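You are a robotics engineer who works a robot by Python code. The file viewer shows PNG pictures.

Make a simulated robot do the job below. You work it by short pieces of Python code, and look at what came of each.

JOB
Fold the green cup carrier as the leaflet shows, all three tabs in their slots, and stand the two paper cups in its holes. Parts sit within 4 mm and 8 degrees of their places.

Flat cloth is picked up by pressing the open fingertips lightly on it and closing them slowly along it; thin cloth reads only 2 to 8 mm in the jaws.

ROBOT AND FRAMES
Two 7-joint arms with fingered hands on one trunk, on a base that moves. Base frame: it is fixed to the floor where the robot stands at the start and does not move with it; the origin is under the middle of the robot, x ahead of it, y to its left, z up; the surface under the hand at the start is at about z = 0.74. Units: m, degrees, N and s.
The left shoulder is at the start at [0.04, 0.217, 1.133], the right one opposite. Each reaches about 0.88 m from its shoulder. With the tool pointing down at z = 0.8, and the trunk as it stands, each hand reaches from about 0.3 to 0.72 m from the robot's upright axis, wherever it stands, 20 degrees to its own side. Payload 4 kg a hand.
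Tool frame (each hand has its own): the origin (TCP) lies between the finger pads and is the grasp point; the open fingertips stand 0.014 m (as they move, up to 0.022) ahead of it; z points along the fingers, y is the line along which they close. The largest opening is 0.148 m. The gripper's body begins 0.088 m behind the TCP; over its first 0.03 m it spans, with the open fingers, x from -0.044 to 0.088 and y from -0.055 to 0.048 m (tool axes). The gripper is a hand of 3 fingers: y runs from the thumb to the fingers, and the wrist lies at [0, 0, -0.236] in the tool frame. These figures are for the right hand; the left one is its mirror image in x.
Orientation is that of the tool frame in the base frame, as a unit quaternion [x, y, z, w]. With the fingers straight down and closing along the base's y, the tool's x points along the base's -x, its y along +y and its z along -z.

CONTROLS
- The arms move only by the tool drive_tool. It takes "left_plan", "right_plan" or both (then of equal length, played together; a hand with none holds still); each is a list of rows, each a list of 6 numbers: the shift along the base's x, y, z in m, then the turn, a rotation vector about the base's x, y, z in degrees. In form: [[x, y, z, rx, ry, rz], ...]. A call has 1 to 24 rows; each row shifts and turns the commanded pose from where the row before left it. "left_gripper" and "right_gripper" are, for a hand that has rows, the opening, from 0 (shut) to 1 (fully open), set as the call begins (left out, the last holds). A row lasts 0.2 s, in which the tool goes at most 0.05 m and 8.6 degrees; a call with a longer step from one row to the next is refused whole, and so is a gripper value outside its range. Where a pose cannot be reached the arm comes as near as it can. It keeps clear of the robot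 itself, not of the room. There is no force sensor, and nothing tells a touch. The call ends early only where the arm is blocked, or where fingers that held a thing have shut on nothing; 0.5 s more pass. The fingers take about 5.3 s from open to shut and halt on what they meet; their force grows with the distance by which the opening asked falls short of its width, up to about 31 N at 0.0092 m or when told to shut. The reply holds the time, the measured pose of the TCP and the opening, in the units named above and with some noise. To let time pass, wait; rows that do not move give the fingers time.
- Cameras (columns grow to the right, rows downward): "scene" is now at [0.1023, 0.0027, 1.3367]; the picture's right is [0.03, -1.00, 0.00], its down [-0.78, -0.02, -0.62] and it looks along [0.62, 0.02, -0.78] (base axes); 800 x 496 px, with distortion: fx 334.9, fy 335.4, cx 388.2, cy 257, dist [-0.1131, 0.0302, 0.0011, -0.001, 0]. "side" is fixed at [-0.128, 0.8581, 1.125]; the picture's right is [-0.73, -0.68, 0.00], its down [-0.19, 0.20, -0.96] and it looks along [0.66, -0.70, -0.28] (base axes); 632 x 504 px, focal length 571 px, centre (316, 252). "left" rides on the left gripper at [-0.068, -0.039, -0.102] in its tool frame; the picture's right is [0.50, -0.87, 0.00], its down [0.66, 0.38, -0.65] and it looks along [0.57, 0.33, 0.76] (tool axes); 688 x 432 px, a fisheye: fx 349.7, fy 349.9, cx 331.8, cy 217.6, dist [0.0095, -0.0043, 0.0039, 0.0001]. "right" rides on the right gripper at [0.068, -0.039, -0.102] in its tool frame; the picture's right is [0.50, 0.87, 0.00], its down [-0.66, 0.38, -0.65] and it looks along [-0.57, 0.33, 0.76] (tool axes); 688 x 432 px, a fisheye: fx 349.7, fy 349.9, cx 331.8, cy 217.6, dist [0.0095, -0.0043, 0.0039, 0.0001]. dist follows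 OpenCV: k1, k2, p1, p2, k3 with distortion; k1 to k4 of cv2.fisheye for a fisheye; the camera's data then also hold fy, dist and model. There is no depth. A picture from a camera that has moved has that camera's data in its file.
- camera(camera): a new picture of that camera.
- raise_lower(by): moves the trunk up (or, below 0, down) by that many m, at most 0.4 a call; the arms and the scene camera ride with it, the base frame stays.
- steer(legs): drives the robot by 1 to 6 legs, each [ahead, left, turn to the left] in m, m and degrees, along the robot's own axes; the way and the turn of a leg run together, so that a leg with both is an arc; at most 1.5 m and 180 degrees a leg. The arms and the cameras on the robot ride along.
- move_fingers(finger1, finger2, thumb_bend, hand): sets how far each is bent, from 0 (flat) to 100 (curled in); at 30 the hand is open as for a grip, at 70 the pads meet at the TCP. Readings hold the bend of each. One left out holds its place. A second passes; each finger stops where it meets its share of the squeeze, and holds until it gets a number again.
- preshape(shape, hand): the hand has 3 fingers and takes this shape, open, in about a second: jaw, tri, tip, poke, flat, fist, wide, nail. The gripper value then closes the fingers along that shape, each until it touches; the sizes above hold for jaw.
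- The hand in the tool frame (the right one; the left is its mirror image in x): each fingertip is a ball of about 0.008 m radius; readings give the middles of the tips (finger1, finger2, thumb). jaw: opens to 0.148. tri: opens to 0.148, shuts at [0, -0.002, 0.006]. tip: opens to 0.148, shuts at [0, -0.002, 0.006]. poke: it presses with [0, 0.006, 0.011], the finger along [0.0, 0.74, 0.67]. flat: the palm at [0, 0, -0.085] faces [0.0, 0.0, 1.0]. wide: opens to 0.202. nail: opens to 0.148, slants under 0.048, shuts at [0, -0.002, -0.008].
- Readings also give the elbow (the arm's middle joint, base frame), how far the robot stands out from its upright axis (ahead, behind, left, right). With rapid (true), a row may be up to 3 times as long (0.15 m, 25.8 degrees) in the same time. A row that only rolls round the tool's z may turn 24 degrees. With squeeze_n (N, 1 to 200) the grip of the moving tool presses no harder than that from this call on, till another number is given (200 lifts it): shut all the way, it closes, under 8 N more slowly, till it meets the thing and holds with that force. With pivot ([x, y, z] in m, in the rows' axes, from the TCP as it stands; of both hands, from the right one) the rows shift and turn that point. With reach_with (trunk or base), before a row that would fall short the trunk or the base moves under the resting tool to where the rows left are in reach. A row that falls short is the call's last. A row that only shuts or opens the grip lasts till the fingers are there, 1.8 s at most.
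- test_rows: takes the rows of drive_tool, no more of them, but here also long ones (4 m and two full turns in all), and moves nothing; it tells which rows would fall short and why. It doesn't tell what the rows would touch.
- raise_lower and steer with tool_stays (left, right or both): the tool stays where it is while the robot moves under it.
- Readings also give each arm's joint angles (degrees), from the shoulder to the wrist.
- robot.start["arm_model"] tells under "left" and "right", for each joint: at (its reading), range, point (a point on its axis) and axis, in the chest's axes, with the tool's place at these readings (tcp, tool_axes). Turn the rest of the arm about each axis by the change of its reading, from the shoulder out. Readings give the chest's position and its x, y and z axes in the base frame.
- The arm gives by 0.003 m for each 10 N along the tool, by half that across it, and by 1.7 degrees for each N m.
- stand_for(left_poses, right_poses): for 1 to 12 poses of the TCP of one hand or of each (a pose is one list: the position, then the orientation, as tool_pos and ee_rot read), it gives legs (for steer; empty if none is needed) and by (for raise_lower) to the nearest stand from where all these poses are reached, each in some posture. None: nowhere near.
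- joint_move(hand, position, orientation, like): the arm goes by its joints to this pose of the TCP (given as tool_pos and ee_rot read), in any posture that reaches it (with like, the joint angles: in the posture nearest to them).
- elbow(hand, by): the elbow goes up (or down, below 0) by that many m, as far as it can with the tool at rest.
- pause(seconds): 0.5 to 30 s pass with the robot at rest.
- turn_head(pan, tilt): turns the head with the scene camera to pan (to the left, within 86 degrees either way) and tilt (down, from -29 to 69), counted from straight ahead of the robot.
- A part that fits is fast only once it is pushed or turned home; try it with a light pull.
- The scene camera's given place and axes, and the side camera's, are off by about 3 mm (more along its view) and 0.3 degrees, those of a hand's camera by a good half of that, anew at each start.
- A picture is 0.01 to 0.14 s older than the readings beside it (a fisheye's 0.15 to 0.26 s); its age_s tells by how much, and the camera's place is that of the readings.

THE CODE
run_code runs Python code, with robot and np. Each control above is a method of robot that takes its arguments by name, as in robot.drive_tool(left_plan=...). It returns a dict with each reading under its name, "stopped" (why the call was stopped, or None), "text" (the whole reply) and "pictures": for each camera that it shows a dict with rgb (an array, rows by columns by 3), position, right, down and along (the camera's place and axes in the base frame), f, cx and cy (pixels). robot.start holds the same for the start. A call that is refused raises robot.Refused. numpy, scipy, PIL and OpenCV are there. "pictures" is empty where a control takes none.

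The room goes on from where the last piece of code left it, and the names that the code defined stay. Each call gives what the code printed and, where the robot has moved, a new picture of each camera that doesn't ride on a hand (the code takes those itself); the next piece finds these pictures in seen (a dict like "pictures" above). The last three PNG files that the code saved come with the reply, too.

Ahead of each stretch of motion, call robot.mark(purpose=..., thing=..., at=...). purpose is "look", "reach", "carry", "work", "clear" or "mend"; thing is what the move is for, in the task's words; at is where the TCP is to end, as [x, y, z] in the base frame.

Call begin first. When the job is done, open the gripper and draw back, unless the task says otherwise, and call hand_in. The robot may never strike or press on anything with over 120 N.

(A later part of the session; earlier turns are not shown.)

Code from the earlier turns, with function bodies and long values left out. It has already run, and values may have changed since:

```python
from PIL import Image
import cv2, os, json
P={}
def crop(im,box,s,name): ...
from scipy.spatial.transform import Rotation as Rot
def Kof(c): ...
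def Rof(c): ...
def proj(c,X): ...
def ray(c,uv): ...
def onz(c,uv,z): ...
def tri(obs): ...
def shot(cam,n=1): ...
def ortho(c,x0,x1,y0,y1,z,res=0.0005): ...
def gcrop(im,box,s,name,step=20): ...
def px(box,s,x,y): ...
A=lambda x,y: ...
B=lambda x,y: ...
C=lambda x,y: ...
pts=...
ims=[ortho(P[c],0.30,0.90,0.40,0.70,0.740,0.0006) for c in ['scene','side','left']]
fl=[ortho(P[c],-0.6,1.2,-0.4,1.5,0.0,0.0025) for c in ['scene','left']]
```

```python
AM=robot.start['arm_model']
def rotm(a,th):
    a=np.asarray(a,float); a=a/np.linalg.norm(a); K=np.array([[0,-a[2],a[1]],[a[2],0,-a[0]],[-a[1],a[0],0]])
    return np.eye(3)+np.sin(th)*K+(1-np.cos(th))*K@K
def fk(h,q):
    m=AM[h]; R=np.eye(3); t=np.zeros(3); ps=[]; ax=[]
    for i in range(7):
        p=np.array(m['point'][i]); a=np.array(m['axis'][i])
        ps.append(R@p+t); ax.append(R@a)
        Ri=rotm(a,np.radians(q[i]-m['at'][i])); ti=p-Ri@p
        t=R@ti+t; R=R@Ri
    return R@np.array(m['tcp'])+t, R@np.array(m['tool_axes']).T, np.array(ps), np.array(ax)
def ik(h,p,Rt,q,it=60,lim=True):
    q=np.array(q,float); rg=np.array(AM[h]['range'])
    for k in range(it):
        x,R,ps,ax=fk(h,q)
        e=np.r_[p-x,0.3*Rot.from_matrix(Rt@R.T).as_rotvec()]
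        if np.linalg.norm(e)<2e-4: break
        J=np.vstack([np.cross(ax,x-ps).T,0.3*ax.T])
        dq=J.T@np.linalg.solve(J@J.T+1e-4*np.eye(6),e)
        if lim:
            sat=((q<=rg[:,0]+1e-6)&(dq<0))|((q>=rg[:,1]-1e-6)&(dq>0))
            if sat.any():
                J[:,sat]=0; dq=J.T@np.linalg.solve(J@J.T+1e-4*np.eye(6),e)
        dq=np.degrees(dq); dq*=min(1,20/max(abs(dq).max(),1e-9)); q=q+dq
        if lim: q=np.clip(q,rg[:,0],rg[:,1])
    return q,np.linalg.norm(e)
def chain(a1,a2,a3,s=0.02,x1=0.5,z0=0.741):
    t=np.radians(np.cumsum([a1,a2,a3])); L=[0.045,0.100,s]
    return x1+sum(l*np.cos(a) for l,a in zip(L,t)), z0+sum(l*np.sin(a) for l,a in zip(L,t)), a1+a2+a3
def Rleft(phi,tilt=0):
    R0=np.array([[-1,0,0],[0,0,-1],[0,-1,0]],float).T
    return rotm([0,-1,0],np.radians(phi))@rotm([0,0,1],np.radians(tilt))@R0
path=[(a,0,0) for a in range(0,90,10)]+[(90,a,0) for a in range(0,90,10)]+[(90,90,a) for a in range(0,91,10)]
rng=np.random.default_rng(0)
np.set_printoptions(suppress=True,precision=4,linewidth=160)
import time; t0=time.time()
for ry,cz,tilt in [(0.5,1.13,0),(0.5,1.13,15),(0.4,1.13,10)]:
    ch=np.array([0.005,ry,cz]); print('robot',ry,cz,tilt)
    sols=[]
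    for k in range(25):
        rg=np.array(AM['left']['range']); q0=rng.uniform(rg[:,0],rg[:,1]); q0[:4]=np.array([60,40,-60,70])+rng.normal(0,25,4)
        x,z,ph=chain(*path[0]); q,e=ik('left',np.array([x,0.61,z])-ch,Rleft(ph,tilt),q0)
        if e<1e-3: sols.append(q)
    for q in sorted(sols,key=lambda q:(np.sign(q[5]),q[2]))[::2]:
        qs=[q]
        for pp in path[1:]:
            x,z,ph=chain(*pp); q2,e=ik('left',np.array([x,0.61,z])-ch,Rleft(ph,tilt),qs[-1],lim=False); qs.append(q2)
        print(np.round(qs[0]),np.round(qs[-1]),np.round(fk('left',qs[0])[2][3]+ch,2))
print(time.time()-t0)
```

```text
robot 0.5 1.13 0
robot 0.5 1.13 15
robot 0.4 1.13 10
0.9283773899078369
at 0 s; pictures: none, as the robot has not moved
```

```python
def tochest(st,p,R):
    Rz=rotm([0,0,1],np.radians(st[2])); c=np.array([st[0],st[1],st[3]])+Rz@np.array([0.007,0,0])
    return Rz.T@(np.asarray(p)-c),Rz.T@R
def fromchest(st,p):
    Rz=rotm([0,0,1],np.radians(st[2])); c=np.array([st[0],st[1],st[3]])+Rz@np.array([0.007,0,0])
    return np.asarray(p)@Rz.T+c
for st,tilt in [((0.05,0.5,0,1.0),0),((0.05,0.5,0,1.0),15),((0.05,0.4,0,1.0),15),((0.08,0.6,-15,1.05),10)]:
    print('robot',st,tilt)
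    sols=[]
    for k in range(25):
        rg=np.array(AM['left']['range']); q0=rng.uniform(rg[:,0],rg[:,1]); q0[:4]=np.array([60,40,-60,70])+rng.normal(0,25,4)
        x,z,ph=chain(*path[0]); q,e=ik('left',*tochest(st,[x,0.61,z],Rleft(ph,tilt)),q0)
        if e<1e-3: sols.append(q)
    for q in sorted(sols,key=lambda q:(np.sign(q[5]),q[2]))[::3]:
        qs=[q]
        for pp in path[1:]:
            x,z,ph=chain(*pp); q2,e=ik('left',*tochest(st,[x,0.61,z],Rleft(ph,tilt)),qs[-1],lim=False); qs.append(q2)
        print(np.round(qs[0]),np.round(qs[-1]),np.round(fromchest(st,fk('left',qs[0])[2][3]),2),round(e,4))
for h in ['left','right']:
    x,R,ps,ax=fk(h,AM[h]['at']); print(np.linalg.norm(ps[3]-ps[1]),np.linalg.norm(ps[5]-ps[3]),np.linalg.norm(x-ps[5]))
```

```text
robot (0.05, 0.5, 0, 1.0) 0
[  70.   20. -120.   22. -117. -110.   95.] [  43.   65.  -78.  114. -175.  -49. -197.] [0.42 0.82 0.87] 0.0
[  57.   16.  -26.   22.  160. -117.  116.] [  11.   -4.   30.  114.  179. -170.  -63.] [0.4  0.8  0.83] 0.0
[  59.    4.   51.   22.  100. -144.  131.] [   6.    6.   20.  114.  235. -227.  -16.] [0.41 0.77 0.83] 0.0
[  65.   21.  -86.   22.  -39.  108. -148.] [   8.   48.  -24.  114.  -65.   67. -371.] [0.41 0.82 0.85] 0.0
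[  65.   12.  -70.    2.  -64.  125. -158.] [  15.   11. -164.  -92.   52.  134. -390.] [0.43 0.77 0.86] 0.0
[  60.   20.  -56.   22.  -68.  111. -144.] [   3.   37.   -9.  114.  -81.   82. -365.] [0.41 0.81 0.84] 0.0002
[  59.   18.  -45.   22.  -79.  113. -143.] [   3.   34.   -6.  114.  -85.   86. -365.] [0.4  0.81 0.84] 0.0001
robot (0.05, 0.5, 0, 1.0) 15
[  80.   33. -130.   60. -113.  -74.   60.] [  63.   68.  -93.  121. -194.  -36. -181.] [0.4  0.89 0.93] 0.0
[  70.   37. -106.   60. -138.  -66.   68.] [  29.   63.  -49.  121. -217.  -50. -152.] [0.38 0.91 0.89] 0.0
[  59.   38.  -81.   60. -164.  -63.   81.] [   7.   33.   -3.  121. -226.  -96. -114.] [0.36 0.92 0.85] 0.0
[  61.   38.  -85.   60.  -13.   63. -136.] [  17.   56.  -31.  121.  -76.   61. -352.] [0.36 0.92 0.85] 0.0
[  49.   35.  -57.   60.  -43.   66. -121.] [  10.   45.  -15.  121.  -90.   77. -350.] [0.34 0.9  0.81] 0.0
[  37.   21.  -16.   60.  -90.   86. -110.] [   8.   36.   -5.  121. -101.   92. -351.] [0.32 0.84 0.75] 0.0
robot (0.05, 0.4, 0, 1.0) 15
[  80.   34. -144.   46.  -97.  -98.   74.] [  88.   76. -123.  111. -171.  -57. -195.] [0.4  0.81 0.92] 0.0
[ 45.  33. -31.  46. 164. -94. 111.] [  13.   16.   29.  111.  200. -185.  -46.] [0.33 0.8  0.8 ] 0.0
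[  42.   25.   -8.   46.  148. -105.  122.] [  12.   18.   27.  111.  216. -202.  -32.] [0.34 0.77 0.77] 0.0
[  71.   40. -112.   46.   -0.   88. -152.] [  37.   77.  -62.  111.  -42.   61. -388.] [0.37 0.83 0.89] 0.0
[  45.   34.  -35.   46.  -69.   93. -126.] [   3.   44.    5.  111.  -93.  103. -367.] [0.33 0.8  0.8 ] 0.0
[  43.   29.  -18.   46.  -87.  100. -124.] [   3.   41.    8.  111.  -97.  107. -368.] [0.33 0.78 0.78] 0.0
robot (0.08, 0.6, -15, 1.05) 10
[  81.   38. -147.   76.  -90.  -78.   37.] [  77.   62. -137.  130. -104.  -33. -285.] [0.51 0.93 0.98] 0.0
[  58.   49.  -98.   76. -138.  -54.   51.] [   4.   63.  -45.  130. -228.  -22. -170.] [0.45 0.99 0.91] 0.0
[ 28.  41. -41.  76. 164. -55.  91.] [ -11.    3.   20.  130.  128. -117. -110.] [0.39 0.97 0.81] 0.0
[ 21.  30. -16.  76. 141. -69. 110.] [  -4.  -10.   32.  130.  149. -152.  -87.] [0.36 0.93 0.76] 0.0
[  50.   49.  -84.   76.    2.   51. -148.] [  -5.   57.  -31.  130.  -75.   32. -351.] [0.44 0.99 0.89] 0.0
[  25.   38.  -33.   76.  -55.   58. -114.] [ -15.   38.   -8.  130.  -97.   60. -348.] [0.38 0.96 0.79] 0.0
0.36648615253512645 0.27943777482652554 0.23570943977702719
0.3664458759489592 0.279456275649698 0.23571026706531054
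at 0 s; pictures: none, as the robot has not moved
```

```python
def nrm(v): v=np.asarray(v,float); return v/np.linalg.norm(v)
def sp1(a,u,v):
    up=u-a*(a@u); vp=v-a*(a@v); return np.arctan2(a@np.cross(up,vp),up@vp)
def sp2(a1,a2,u,v):
    c=a1@a2; al=(c*(a2@u)-a1@v)/(c*c-1); be=(c*(a1@v)-a2@u)/(c*c-1); n=np.cross(a1,a2)
    g=(u@u-al*al-be*be-2*al*be*c)/(n@n)
    if g<0: return []
    out=[]
    for s in (1,-1):
        z=al*a1+be*a2+s*np.sqrt(g)*n; out.append((sp1(a1,z,v),sp1(a2,u,z)))
    return out
def three(a,R):
    out=[]
    for t1,t2 in sp2(a[0],a[1],a[2],R@a[2]):
        R3=(rotm(a[0],t1)@rotm(a[1],t2)).T@R; u=nrm(np.cross(a[2],a[1])); out.append((t1,t2,sp1(a[2],u,R3@u)))
    return out
def wrap(x,c=0): return (x-c+180)%360-180+c
GE={}
for h in AM:
    m=AM[h]; a=[nrm(x) for x in m['axis']]; S=np.array(m['point'][1]); E=np.array(m['point'][3]); W=np.array(m['point'][5])
    q4=np.linspace(2,144,300); d=np.array([np.linalg.norm(E+rotm(a[3],np.radians(x-m['at'][3]))@(W-E)-S) for x in q4])
    i=d.argmax(); GE[h]=(a,S,E,W,q4[i:],d[i:],np.array(m['tool_axes']).T,np.array(m['tcp']))
def aik(h,p,R,sw):
    # sw: 0 elbow down, 90 elbow outward
    a,S,E,W,q4,dd,R0,T0=GE[h]; m=AM[h]; at=np.array(m['at']); Rr=R@np.linalg.inv(R0)
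    w=p+Rr@(W-T0); d=np.linalg.norm(w-S)
    if d>dd[0] or d<dd[-1]: return []
    t4=np.interp(-d,-dd,q4); R4=rotm(a[3],np.radians(t4-at[3])); W1=E+R4@(W-E)
    n0=nrm(W1-S); e0=nrm((E-S)-n0*(n0@(E-S))); n=nrm(w-S); dn=nrm(np.array([0,0,-1.])+n*n[2]); ou=np.cross(n,dn)*(1 if h=='left' else -1)
    e=np.cos(np.radians(sw))*dn+np.sin(np.radians(sw))*ou
    Rs=np.c_[n,e,np.cross(n,e)]@np.c_[n0,e0,np.cross(n0,e0)].T
    rg=np.array(m['range']); cen=rg.mean(1); out=[]
    for s in three(a[:3],Rs):
        q1=wrap(np.degrees(s)+at[:3],cen[:3])
        if not(-40<q1[1]<90): continue
        for wv in three(a[4:],(Rs@R4).T@Rr):
            out.append(np.r_[q1,t4,wrap(np.degrees(wv)+at[4:])])
    return out
def margin(h,q):
    rg=np.array(AM[h]['range']); return np.minimum(q-rg[:,0],rg[:,1]-q)
def swivel(h,q):
    x,R,ps,ax=fk(h,q); n=nrm(ps[5]-ps[1]); dn=nrm(np.array([0,0,-1.])+n*n[2]); ou=np.cross(n,dn)*(1 if h=='left' else -1); e=ps[3]-ps[1]
    return np.degrees(np.arctan2(e@ou,e@dn))
print(swivel('left',AM['left']['at']),aik('left',np.array(AM['left']['tcp']),np.array(AM['left']['tool_axes']).T,swivel('left',AM['left']['at'])))
def fmap(st,tilt,sgn=-1,pth=path,y=0.61):
    rows=[]
    for sw in range(120,-31,-10):
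        s=''
        for pp in pth:
            x,z,ph=chain(*pp); qs=[q for q in aik('left',*tochest(st,[x,y,z],Rleft(ph,tilt)),sw) if q[5]*sgn>0]
            if not qs: s+=' '; continue
            mg=margin('left',qs[0]); s+=(str(mg.argmin()+1) if mg.min()<0 else ('s' if abs(qs[0][5])<15 else '+' if mg.min()<12 else '.'))
        rows.append(s)
    return rows
def showmaps(L):
    ms=[fmap(*l) for l in L]; print(L)
    for i,sw in enumerate(range(120,-31,-10)): print('%4d'%sw,'|'.join(m[i] for m in ms))
showmaps([((0.05,0.5,0,1.0),0),((0.05,0.5,0,1.0),15),((0.05,0.4,0,1.0),10),((0.05,0.6,0,1.0),10)])
showmaps([((0.08,0.6,-15,1.05),10),((0.08,0.6,-15,1.13),10),((0.0,0.5,0,0.9),10),((0.05,0.3,0,0.9),10)])
showmaps([((0.12,0.8,-35,1.1),0),((0.12,0.8,-35,1.1),0,1),((0.08,0.5,15,1.0),15),((0.08,0.5,0,1.1),20)])
```

```text
93.11936831719865 [array([ 105.46  ,   42.5999,  -95.93  ,   87.1298,  140.0029, -116.6921,  173.4977]), array([ 105.46  ,   42.5999,  -95.93  ,   87.1298, -118.1   ,  116.69  ,  -84.6102])]
[((0.05, 0.5, 0, 1.0), 0), ((0.05, 0.5, 0, 1.0), 15), ((0.05, 0.4, 0, 1.0), 10), ((0.05, 0.6, 0, 1.0), 10)]
 120 .........+++++++.....+77+...|...................+++++7+++|...........+++....+++++++7++|....................+77+....
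 110 ...............++++++++77+++|................+++555555555|................++++55555555|....................+++7+...
 100 .....++++++++555555555555555|..............+++55555555557|.............++++55555555555|...............+++5555555555
  90 .++++55555555555555555555555|++++++...+++++555555555+++++|++++++++++++++55555555555555|+++++++++++++555555555++++++
  80 +55555555555555++++++++++++7|555555555555555555555+++....|+55555555555555555555555555+|55555555555555555++++.......
  70 5555555555++++++++++++++++++|5555555555555555555++++.....|555555555555555555555555++++|5555555555555+++++..........
  60 5555555++++++...............|55555555555555555+++++......|55555555555555555555555+++++|55+++++++++++...............
  50 5555+++++...................|++++++++5555555++++++.......|5555555555555555555555++++++|+++++.......................
  40 5++++++.....................|....+++++++++++++++++.......|++++5555555555555555555+++++|............................
  30 +++.........................|.........+++++++++++++......|+++++++++5555555555555555+++|............................
  20 ............................|..........++++++++++++++....|...+++++++55555555555555555+|............................
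  10 ............................|...........++++5555555++++..|.....+++++55555555666 665555|............................
   0 ............++++++++++++++++|..........++++55555566 6555+|......+++5555556            |............................
 -10 ........++++++55555555555555|..........++5555            |.....+++55555               |.................++++.......
 -20 ....++++5555                |.........++555              |....++555                   |.......+++++++++55         6
 -30 ..+6                        |.......++55                 |.++6                        |.+++++++++++55              
[((0.08, 0.6, -15, 1.05), 10), ((0.08, 0.6, -15, 1.13), 10), ((0.0, 0.5, 0, 0.9), 10), ((0.05, 0.3, 0, 0.9), 10)]
 120 ...................+7+......|...................+77+.....|..........++++++++++++++77++|.......++3333333333333333333
 110 ................++++55755++s|...............++++5557555++|...................++++++77+|..........++++++++...++++333
 100 ............+++555555555+7+s|...........+++55555555557555|................+++555555555|..................+++++++555
  90 ++++++++++55555555+++.....++|++++++++++555555555+++++++7+|++++++++++++++++555555555555|.................+++++555555
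  80 55555555555555++++..........|555555555555555+++++......+7|555555555555555555555555++++|.++++++.......++++++55555555
  70 555555555+++++..............|55555555555+++++...........+|555555555555555555555+++++..|++++++++++++++++++5555555555
  60 ++++++++....................|5555++++++++................|555555555555555555++++++....|55555555555+++++555555555555
  50 ............................|++++++......................|++++++++++++++++++++++......|5555555555555555555555555555
  40 ............................|............................|+++++++++++++++++++++.......|5555555555555555555555555555
  30 ............................|............................|...........++++++++++.......|555555555555555555+555555555
  20 ............................|............................|.............+++++++++......|++55555555555555+++++++++555
  10 ............................|............................|.............++++++++++++...|++++55555555555++6          
   0 .................++.........|............................|.............+++++55555+++++|..+++55555555++6            
 -10 .............+++55555555++++|............++++5566666+++++|............+++5555555666555|.++++5555555+6              
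 -20 ..........+++55             |..........++55              |..........+++5556           |++66                        
 -30 ......+++55                 |......+++5                  |........++556               |+6                          
[((0.12, 0.8, -35, 1.1), 0), ((0.12, 0.8, -35, 1.1), 0, 1), ((0.08, 0.5, 15, 1.0), 15), ((0.08, 0.5, 0, 1.1), 20)]
 120 .........++++77+++++++++++++|7+.......+++++++++++++++++++|....................++++7+++|.................+++55555555
 110 .........+++77+++...........|7+.......++++++++..........+|.................++++5555555|...............+++5555555575
 100 .........+++7++++...........|+7+......++++++++..........+|..............+++55555555557|.............+++5555555++++7
  90 ......ss.+77+++++...........|.+77..ss.++++++++..........+|+++++.....+++++555555555++++|+++......+++++5555555+++...+
  80 555555ss7++++++++...........|...++7sss++++++++..........+|55555+++++555555555555+++...|555+++++++5555555555+++.....
  70 555+.sssss+++++++...........|.....ssss555+++++..........+|55555555555555555555+++.....|5555555555555555555+++......
  60 ++.......++++++++....sssssss|.........+++55+++....sssssss|555555555555555555++++......|555555555555555555+++.......
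  50 .........+++++++sssssssssss7|.........+++++555sssssssssss|+++++55555555555++++++......|++++5555555555555++++.......
  40 .........++++++++sssssssssss|.........+++++++7sssssssssss|..+++++++++++++++++++.......|..+++++++55555555++++.......
  30 .........++++++++...........|.........+++++7++...........|........++++++++++++++......|......+++++5555555++++......
  20 .........++++++++...........|.........++++7+++...........|..........+++++++++++++.....|........++++55555555+++.....
  10 .........++++++++...........|.........+++7++++...........|...........+++++55555++++...|........++++555555555555+...
   0 .........++++++++...........|.........++77++++...........|...........+++555555555555++|.........++55556           6
 -10 .........++++++++...........|.........+77+++++...........|..........+++5556           |........++555               
 -20 ......++++++++++++.....+++++|......+++77+++++++.....+++++|....+++++++555              |........+55                 
 -30 ..++++++++2222++++++++++++++|.+++++++772222++++++++++++++|+++++++++55                 |.......+5
at 0 s; pictures: none, as the robot has not moved
```

```python
gcrop(P['scene']['rgb'],(330,180,530,330),7,'a.png')
gcrop(P['scene']['rgb'],(600,190,800,350),7,'b.png')
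gcrop(P['side']['rgb'],(420,140,540,270),9,'c.png')
```

```text
at 0 s; pictures: a.png, b.png, c.png
```

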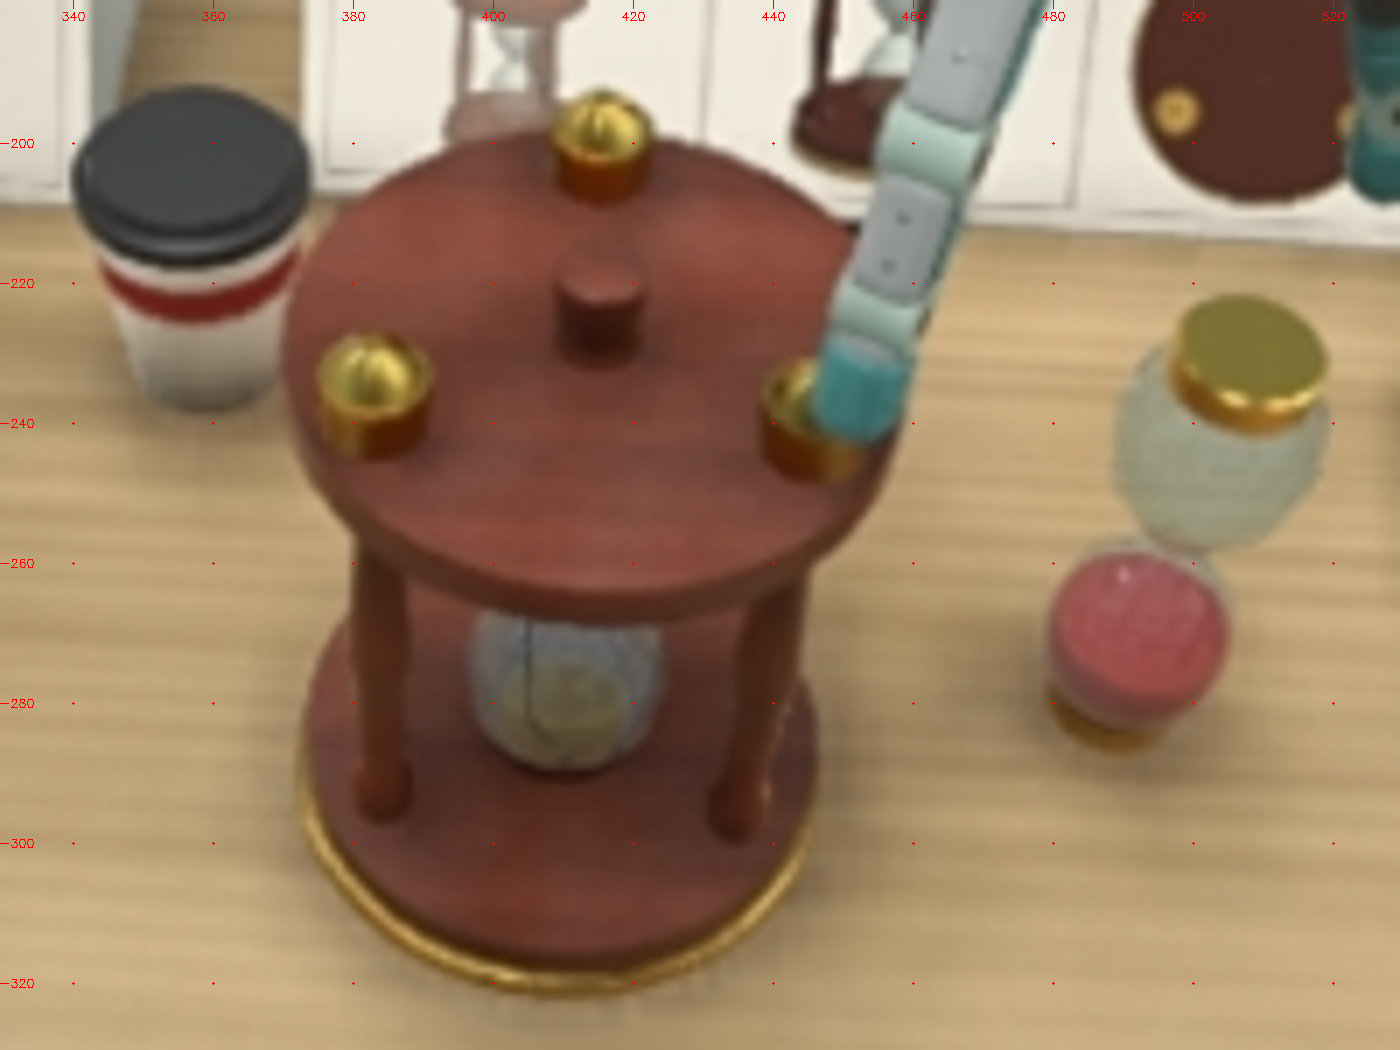

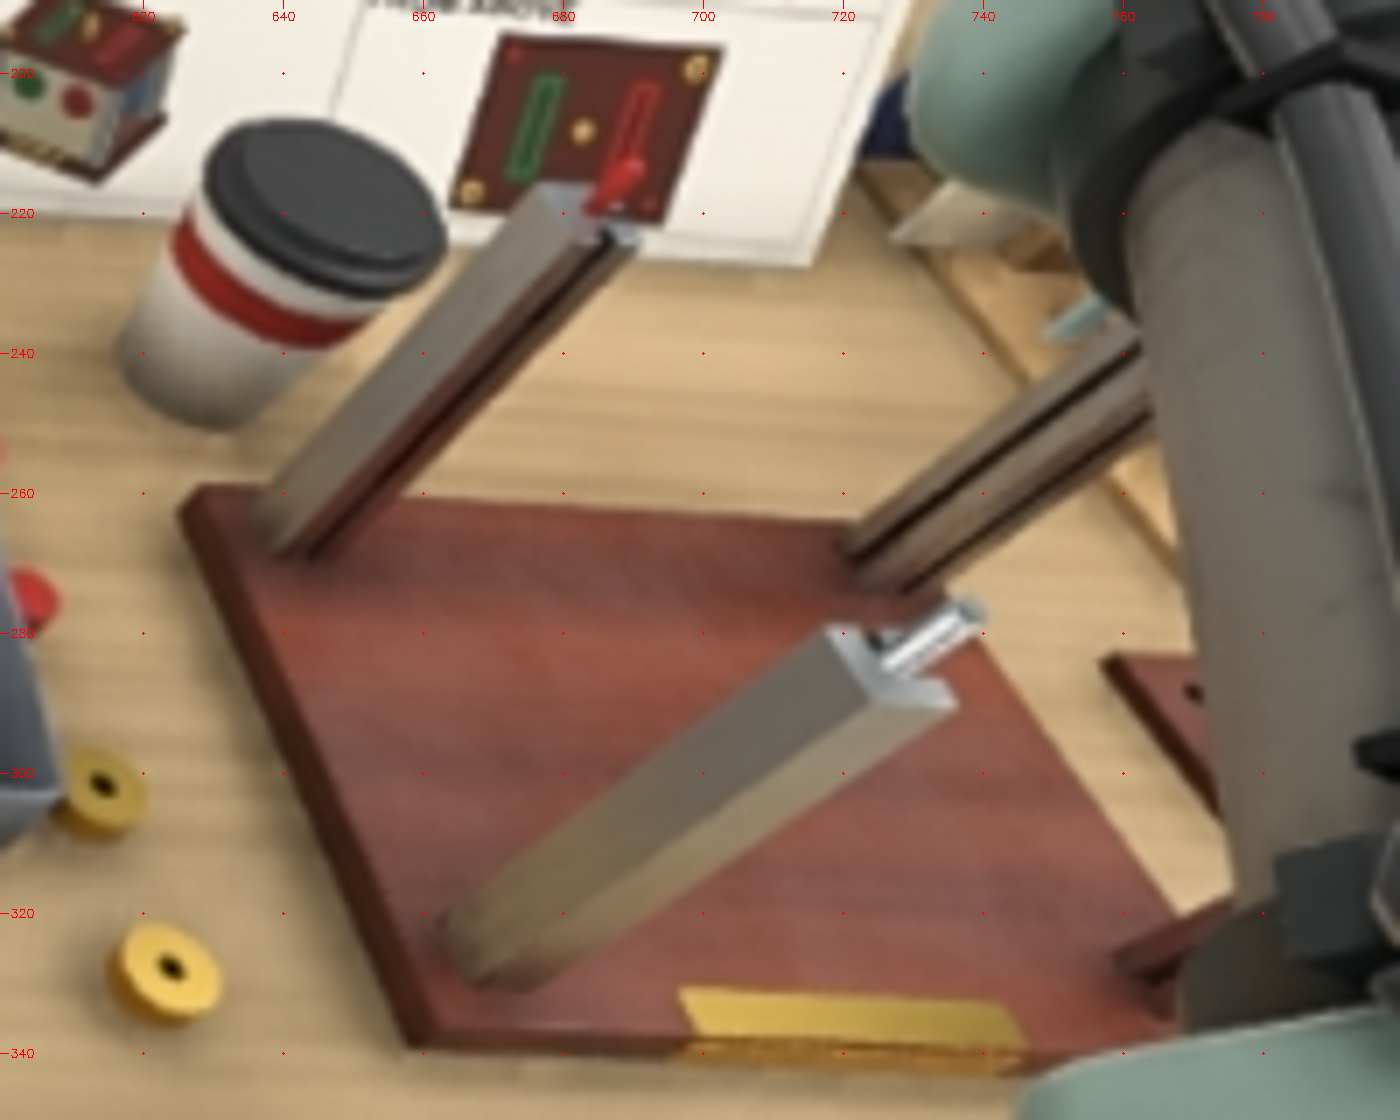

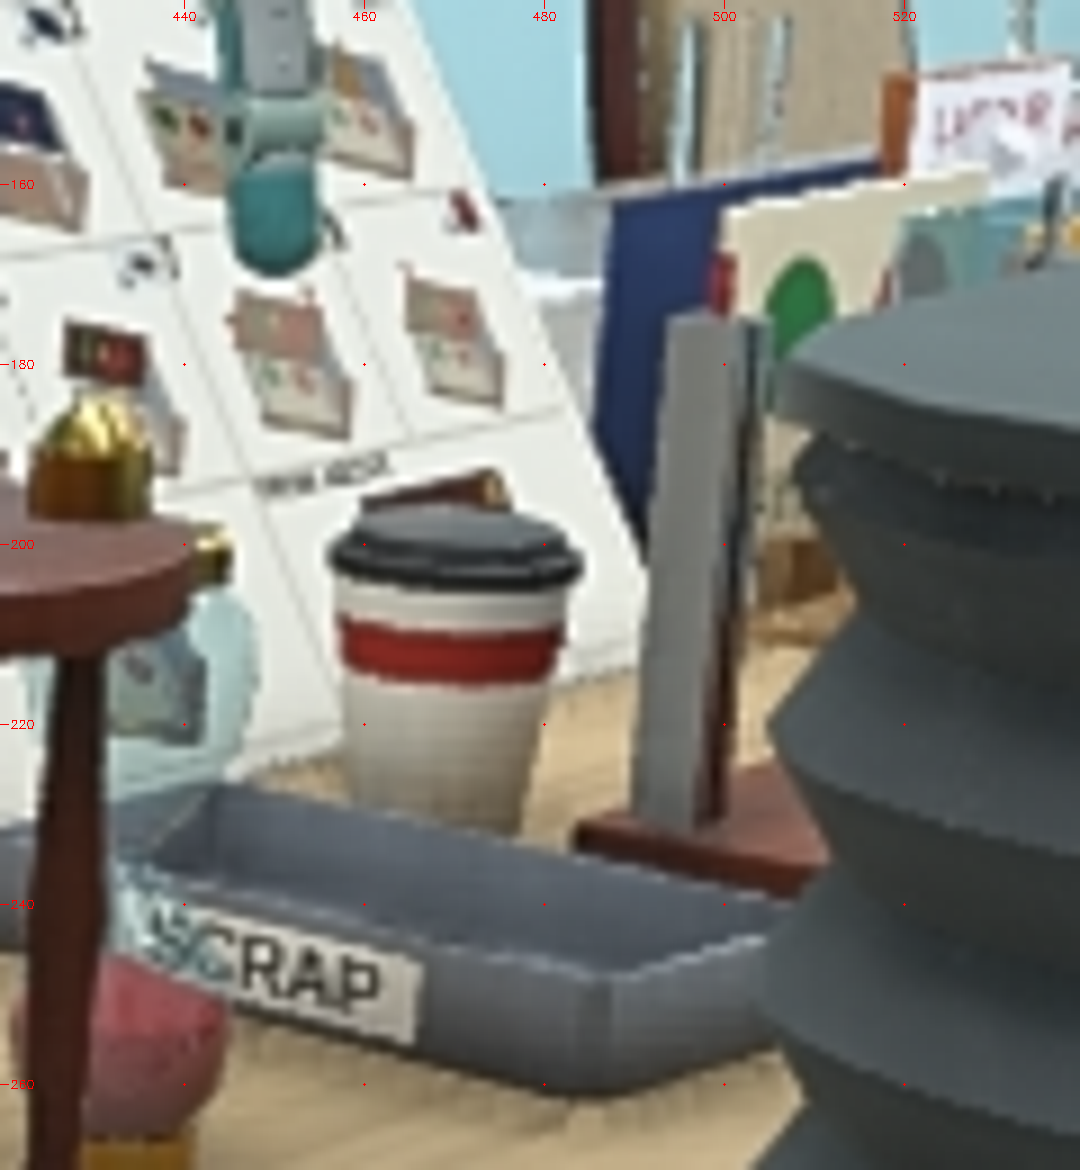

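```python
A1=lambda x,y:(P['scene'],px((330,180),7,x,y))
A2=lambda x,y:(P['scene'],px((600,190),7,x,y))
B1=lambda x,y:(P['side'],px((190,20),4.5,x,y))
B2=lambda x,y:(P['side'],px((420,140),9,x,y))
pts={'cup1top':[A1(191,155),B1(484,999)],'cup2top':[A2(328,187),B2(456,525)],
'knobL':[A1(372,368),B1(937,764)],'knobF':[A1(603,116),B1(847,728)],'post1pin':[A2(628,168),B2(722,256)],'glass':[A1(1252,347),B2(195,533)]}
for k,o in pts.items():
    X,e=tri(o); print(k,np.round(X,4),e)
c1=tri(pts['cup1top'])[0]; d=(c1-P['side']['position'])@P['side']['along']
print('lid dia',(571-397)/4.5*d/571.4,'under lid',(561-407)/4.5*(d+.006)/571.4,'bottom',(543-426)/4.5*(d+.028)/571.4)
print('post near',onz(*A2(490,960),0.755), 'post far',onz(*A2(290,545),0.755),onz(*A2(880,560),0.755))
print('leaflet3 bottom',onz(P['scene'],[[567,218],[715,227]],0.74),'leaflet1',onz(P['scene'],[[200,203],[338,209]],0.74),'leaf2',onz(P['scene'],[[374,208],[538,215]],0.74))
print('leaf1 top right',tri([(P['scene'],(342,81)),(P['side'],(211,149))]))
print('leaf2 top left',tri([(P['scene'],(375,79)),(P['side'],(233,145))]))
print('table front',onz(P['scene'],[[101,333],[400,362],[740,375]],0.74))
print('side cam in left',proj(P['left'],[[-0.128,0.858,1.125],[-0.128,0.858,0.5],[-0.128,0.858,0.0],[0,0.6,0],[-0.28,0.6,0],[0,0.9,0]]))
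print('column',onz(P['scene'],[[400,365],[207,470],[578,470],[275,371]],1.02))
showmaps([((0.03,0.6,0,1.0),0),((0.03,0.6,0,1.0),8),((0.0,0.6,0,1.0),12),((0.03,0.55,0,1.0),8)])
def Rright(al,roll=-60):
    return rotm([1,0,0],np.radians(90-al))@rotm([0,0,1],np.radians(roll))@np.diag([-1.,1,-1])
st=(0.03,0.6,0,1.0)
for y,al in [(0.33,50),(0.33,30),(0.43,25),(0.43,18)]:
    for sw in [60,90]:
        for q in aik('right',*tochest(st,[0.45,y,0.76],Rright(al)),sw):
            if q[5]>0: ps=fromchest(st,fk('right',q)[2]); print(y,al,sw,np.round(q),np.round(ps[3],2),np.round(ps[5],2))
```

```text
cup1top [0.649  0.0848 0.8351] [array([0.4, 1.2]), array([-0.9, -1. ])]
cup2top [ 0.6294 -0.573   0.8354] [array([0.5, 1.3]), array([-0.9, -0.6])]
knobL [0.4558 0.0203 0.9521] [array([-0., -0.]), array([0., 0.])]
knobF [ 0.5415 -0.0336  0.9513] [array([0.1, 0.2]), array([-0.1, -0.2])]
post1pin [ 0.5473 -0.5666  0.9256] [array([0.5, 1.1]), array([-0.8, -0.4])]
glass [ 0.5063 -0.204   0.9023] [array([1.3, 3.9]), array([-2.7, -2.1])]
lid dia 0.0766661106893101 under lid 0.0682132653592533 bottom 0.05282541399427299
post near [[ 0.3974 -0.5647  0.755 ]] post far [[ 0.548  -0.5691  0.755 ]] [[ 0.5469 -0.7884  0.755 ]]
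leaflet3 bottom [[ 0.716  -0.4475  0.74  ]
 [ 0.703  -0.8734  0.74  ]] leaflet1 [[0.7482 0.5306 0.74  ]
 [0.7284 0.148  0.74  ]] leaf2 [[ 0.7341  0.0554  0.74  ]
 [ 0.7235 -0.3708  0.74  ]]
leaf1 top right (array([0.8617, 0.1249, 1.0067]), [array([0.6, 1.9]), array([-1. , -1.8])])
leaf2 top left (array([0.8776, 0.0519, 1.0069]), [array([0.3, 0.9]), array([-0.5, -0.8])])
table front [[ 0.3605  0.6004  0.74  ]
 [ 0.3295 -0.0134  0.74  ]
 [ 0.3025 -0.6752  0.74  ]]
side cam in left [[258.421  525.1847]
 [276.6217 320.2983]
 [289.5369 217.8658]
 [327.2719 169.3274]
 [361.184  218.3916]
 [263.3512 201.044 ]]
column [[ 0.2199 -0.0059  1.02  ]
 [ 0.1211  0.1553  1.02  ]
 [ 0.1284 -0.1574  1.02  ]
 [ 0.2095  0.115   1.02  ]]
[((0.03, 0.6, 0, 1.0), 0), ((0.03, 0.6, 0, 1.0), 8), ((0.0, 0.6, 0, 1.0), 12), ((0.03, 0.55, 0, 1.0), 8)]
 120  .................+77+......|....................+77+....|.....................+77+...|.....................+77+...
 110  ..................+77+.....|.....................+77+...|....................++++7+++|..................++++++7+++
 100  ....+++++++...+++++++77++++|...............+++5555555555|...............++++555555555|.............++++55555555555
  90  ++++55555555555555555555555|+++++++++++++55555555555+++7|+++++.....+++++555555555++++|++++++++++++5555555555555++7
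  80  55555555555+++++++++++++++7|555555555555555555+++++....+|55555555555555555555++++....|5555555555555555555++++++..+
  70  555555++++................+|555555555555++++++..........|55555555555555555++++.......|555555555555555++++++.......
  60  5555+++....................|55555++++++++...............|555555555555++++++..........|55555555+++++++++...........
  50  5++++......................|++++++......................|+++++++++++++++.............|++++++++++++................
  40  ++.........................|............................|++..........................|+++.........................
  30  ...........................|............................|............................|............................
  20  ...........................|............................|............................|............................
  10  ...........................|............................|............................|............................
   0  ...........................|............................|............................|................+++++.......
 -10  ...........................|............................|.................++++.......|.............++++5555555++++
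 -20  ........+++++++++++++++++++|........++++++++++566   666+|..........++++++55         6|...........++555            
 -30  ...+++++66                 |...++++++++++5              |....+++++++++5              |.......+++5                 
0.33 50 60 [  33.   58.  -21.  108. -113.  110.  150.] [0.21 0.08 0.85] [0.45 0.18 0.94]
0.33 50 90 [ 71.  72. -78. 108. -84.  77. 154.] [0.21 0.04 0.96] [0.45 0.18 0.94]
0.33 30 60 [ 23.  56. -14.  97. -95. 103. 138.] [0.18 0.08 0.82] [0.45 0.13 0.88]
0.33 30 90 [ 50.  72. -62.  97. -64.  77. 133.] [0.19 0.04 0.92] [0.45 0.13 0.88]
0.43 25 60 [ 26.  51. -24. 107. -90.  85. 153.] [0.2  0.11 0.8 ] [0.45 0.22 0.86]
0.43 25 90 [ 56.  66. -72. 107. -58.  59. 145.] [0.22 0.06 0.91] [0.45 0.22 0.86]
0.43 18 60 [ 23.  50. -23. 104. -83.  84. 147.] [0.19 0.11 0.79] [0.45 0.21 0.83]
0.43 18 90 [ 50.  65. -68. 104. -50.  60. 135.] [0.22 0.06 0.89] [0.45 0.21 0.83]
at 0 s; pictures: none, as the robot has not moved
```

```python
S={'r':robot.start}
def pose(h,r=None):
    r=r or S['r']; return np.array(r[h+'_tool_pos']),Rot.from_quat(r[h+'_ee_rot']).as_matrix()
def show(r):
    S['r']=r
    print('stopped:',r['stopped'],'t',r['clock'],'base',r['robot x, y, heading'],'chest',r['chest position'])
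    for h in ['left','right']:
        print(' ',h,r[h+'_tool_pos'],r[h+'_ee_rot'],'w',r[h+'_gripper_width'],'bend',r[h+'_bend'],'\n    tips',r[h+'_fingertips'],'q',r[h+'_joint angles'],'elb',r[h+'_elbow'])
def rows_from(poses):
    out=[]
    for (p0,R0),(p1,R1) in zip(poses[:-1],poses[1:]):
        out.append([float(v) for v in np.r_[np.asarray(p1)-p0,np.degrees(Rot.from_matrix(R1@R0.T).as_rotvec())]])
    return out
def prof(n):
    if n<=2: w=np.ones(n)
    else:
        i=np.arange(n); w=np.minimum(1,np.minimum(i+1,n-i)/min(2.5,(n+1)/2))
    return np.r_[0,np.cumsum(w)/w.sum()]
def need(a,b,v=0.035,w=7.5):
    d=np.linalg.norm(np.asarray(b[0])-a[0]); an=np.degrees(Rot.from_matrix(b[1]@a[1].T).magnitude())
    for n in range(1,200):
        m=np.diff(prof(n)).max()
        if d*m<=v and an*m<=w: return n
def seg(a,b,n=None,v=0.035,w=7.5):
    n=n or need(a,b,v,w); rv=Rot.from_matrix(b[1]@a[1].T).as_rotvec()
    return [(np.asarray(a[0])+(np.asarray(b[0])-a[0])*s,Rot.from_rotvec(rv*s).as_matrix()@a[1]) for s in prof(n)]
tg=(np.array([0.42,-0.255,1.015]),Rright(52))
rr=rows_from(seg(pose('right'),tg)); print(len(rr))
print(robot.test_rows(right_plan=rr)['text'][:400])
robot.mark(purpose='reach',thing='green cup carrier',at=[0.45,0.33,0.76])
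r=robot.drive_tool(right_plan=rr,left_plan=[[0]*6]*len(rr),right_gripper=0.25,left_gripper=0.27); show(r)
```

```text
11
every row is in reach
right fingertips at the last pose, as now bent (base frame): [[0.419, -0.187, 1.063], [0.49, -0.284, 0.987], [0.348, -0.284, 0.987]]
stopped: None t 3.5 base [-0.0029, -0.0004, -0.2] chest [0.005, -0.0003, 1.1326]
  left [0.5404, 0.2697, 0.9998] [0.0, 1.0, 0.0, -0.001] w 0.0406 bend [59.0, 59.0, 59.0] 
    tips [[-0.0245, 0.0139, 0.0064], [0.0243, 0.0143, 0.0063], [-0.0004, -0.0278, 0.0062]] q [105.6, 42.7, -96.0, 87.3, -118.0, 116.9, -84.7] elb [0.3197, 0.4422, 1.2092]
  right [0.4185, -0.2541, 1.0167] [0.473, 0.82, 0.279, -0.161] w 0.0388 bend [60.0, 60.0, 60.0] 
    tips [[0.0234, 0.0132, 0.005], [-0.023, 0.0135, 0.0049], [-0.0004, -0.0278, 0.0062]] q [69.9, 66.5, -49.0, 110.4, -95.7, 105.4, 162.8] elb [0.2051, -0.5441, 1.0944]
at 3 s; pictures: scene, side
```

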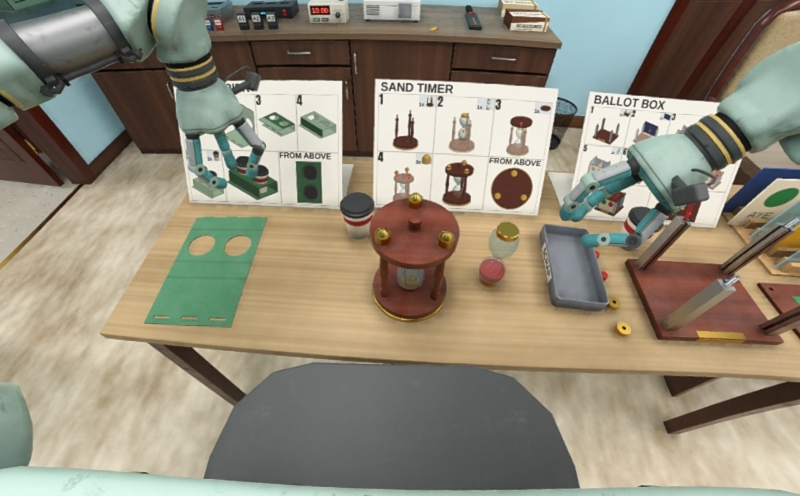

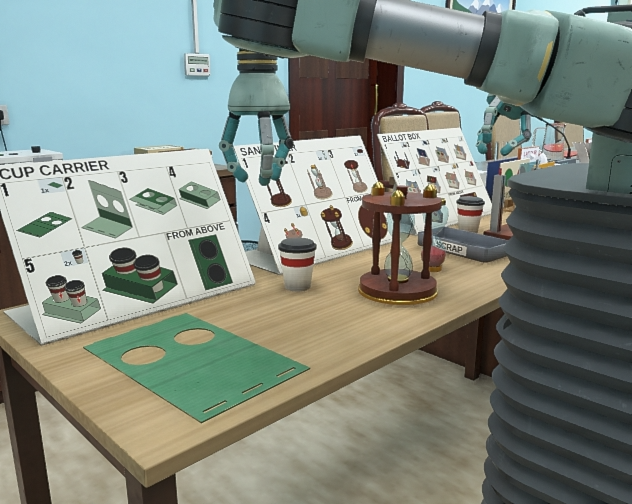

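```python
P1={c:shot(c,4) for c in ['scene','side','left','right']}
def plane(c,o,e1,e2,r1,r2,res=0.00015,grid=0.01):
    a=np.arange(r1[0],r1[1],res); b=np.arange(r2[1],r2[0],-res); Aa,Bb=np.meshgrid(a,b)
    X=np.asarray(o)+Aa[...,None]*np.asarray(e1)+Bb[...,None]*np.asarray(e2)
    uv=proj(c,X).astype(np.float32); im=cv2.remap(c['rgb'],uv[...,0],uv[...,1],cv2.INTER_CUBIC)
    if grid:
        for u in np.arange(np.ceil(r1[0]/grid)*grid,r1[1],grid):
            x=int(round((u-r1[0])/res)); cv2.putText(im,'%d'%round(u*1000),(x-10,12),0,0.4,(255,0,0),1)
            for v in np.arange(np.ceil(r2[0]/grid)*grid,r2[1],grid):
                y=int(round((r2[1]-v)/res)); cv2.circle(im,(x,y),1,(255,0,0),-1)
        for v in np.arange(np.ceil(r2[0]/grid)*grid,r2[1],grid):
            cv2.putText(im,'%d'%round(v*1000),(2,int(round((r2[1]-v)/res))+4),0,0.4,(255,0,0),1)
    return im
p,R=pose('left')
i1=plane(P1['side'],p,R@np.array([-.866,.5,0]),R[:,2],(-0.03,0.08),(-0.12,0.03))
i2=plane(P1['left'],p,R@np.array([-.866,.5,0]),R[:,2],(-0.0,0.08),(-0.12,0.03))
Image.fromarray(np.hstack([i1,i2])).save('a.png')
Image.fromarray(np.hstack([P1['left']['rgb'],P1['right']['rgb']])).save('b.png')
gcrop(P1['scene']['rgb'],(540,100,760,270),6,'c.png')
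```

```text
at 3 s; pictures: a.png, b.png, c.png
```

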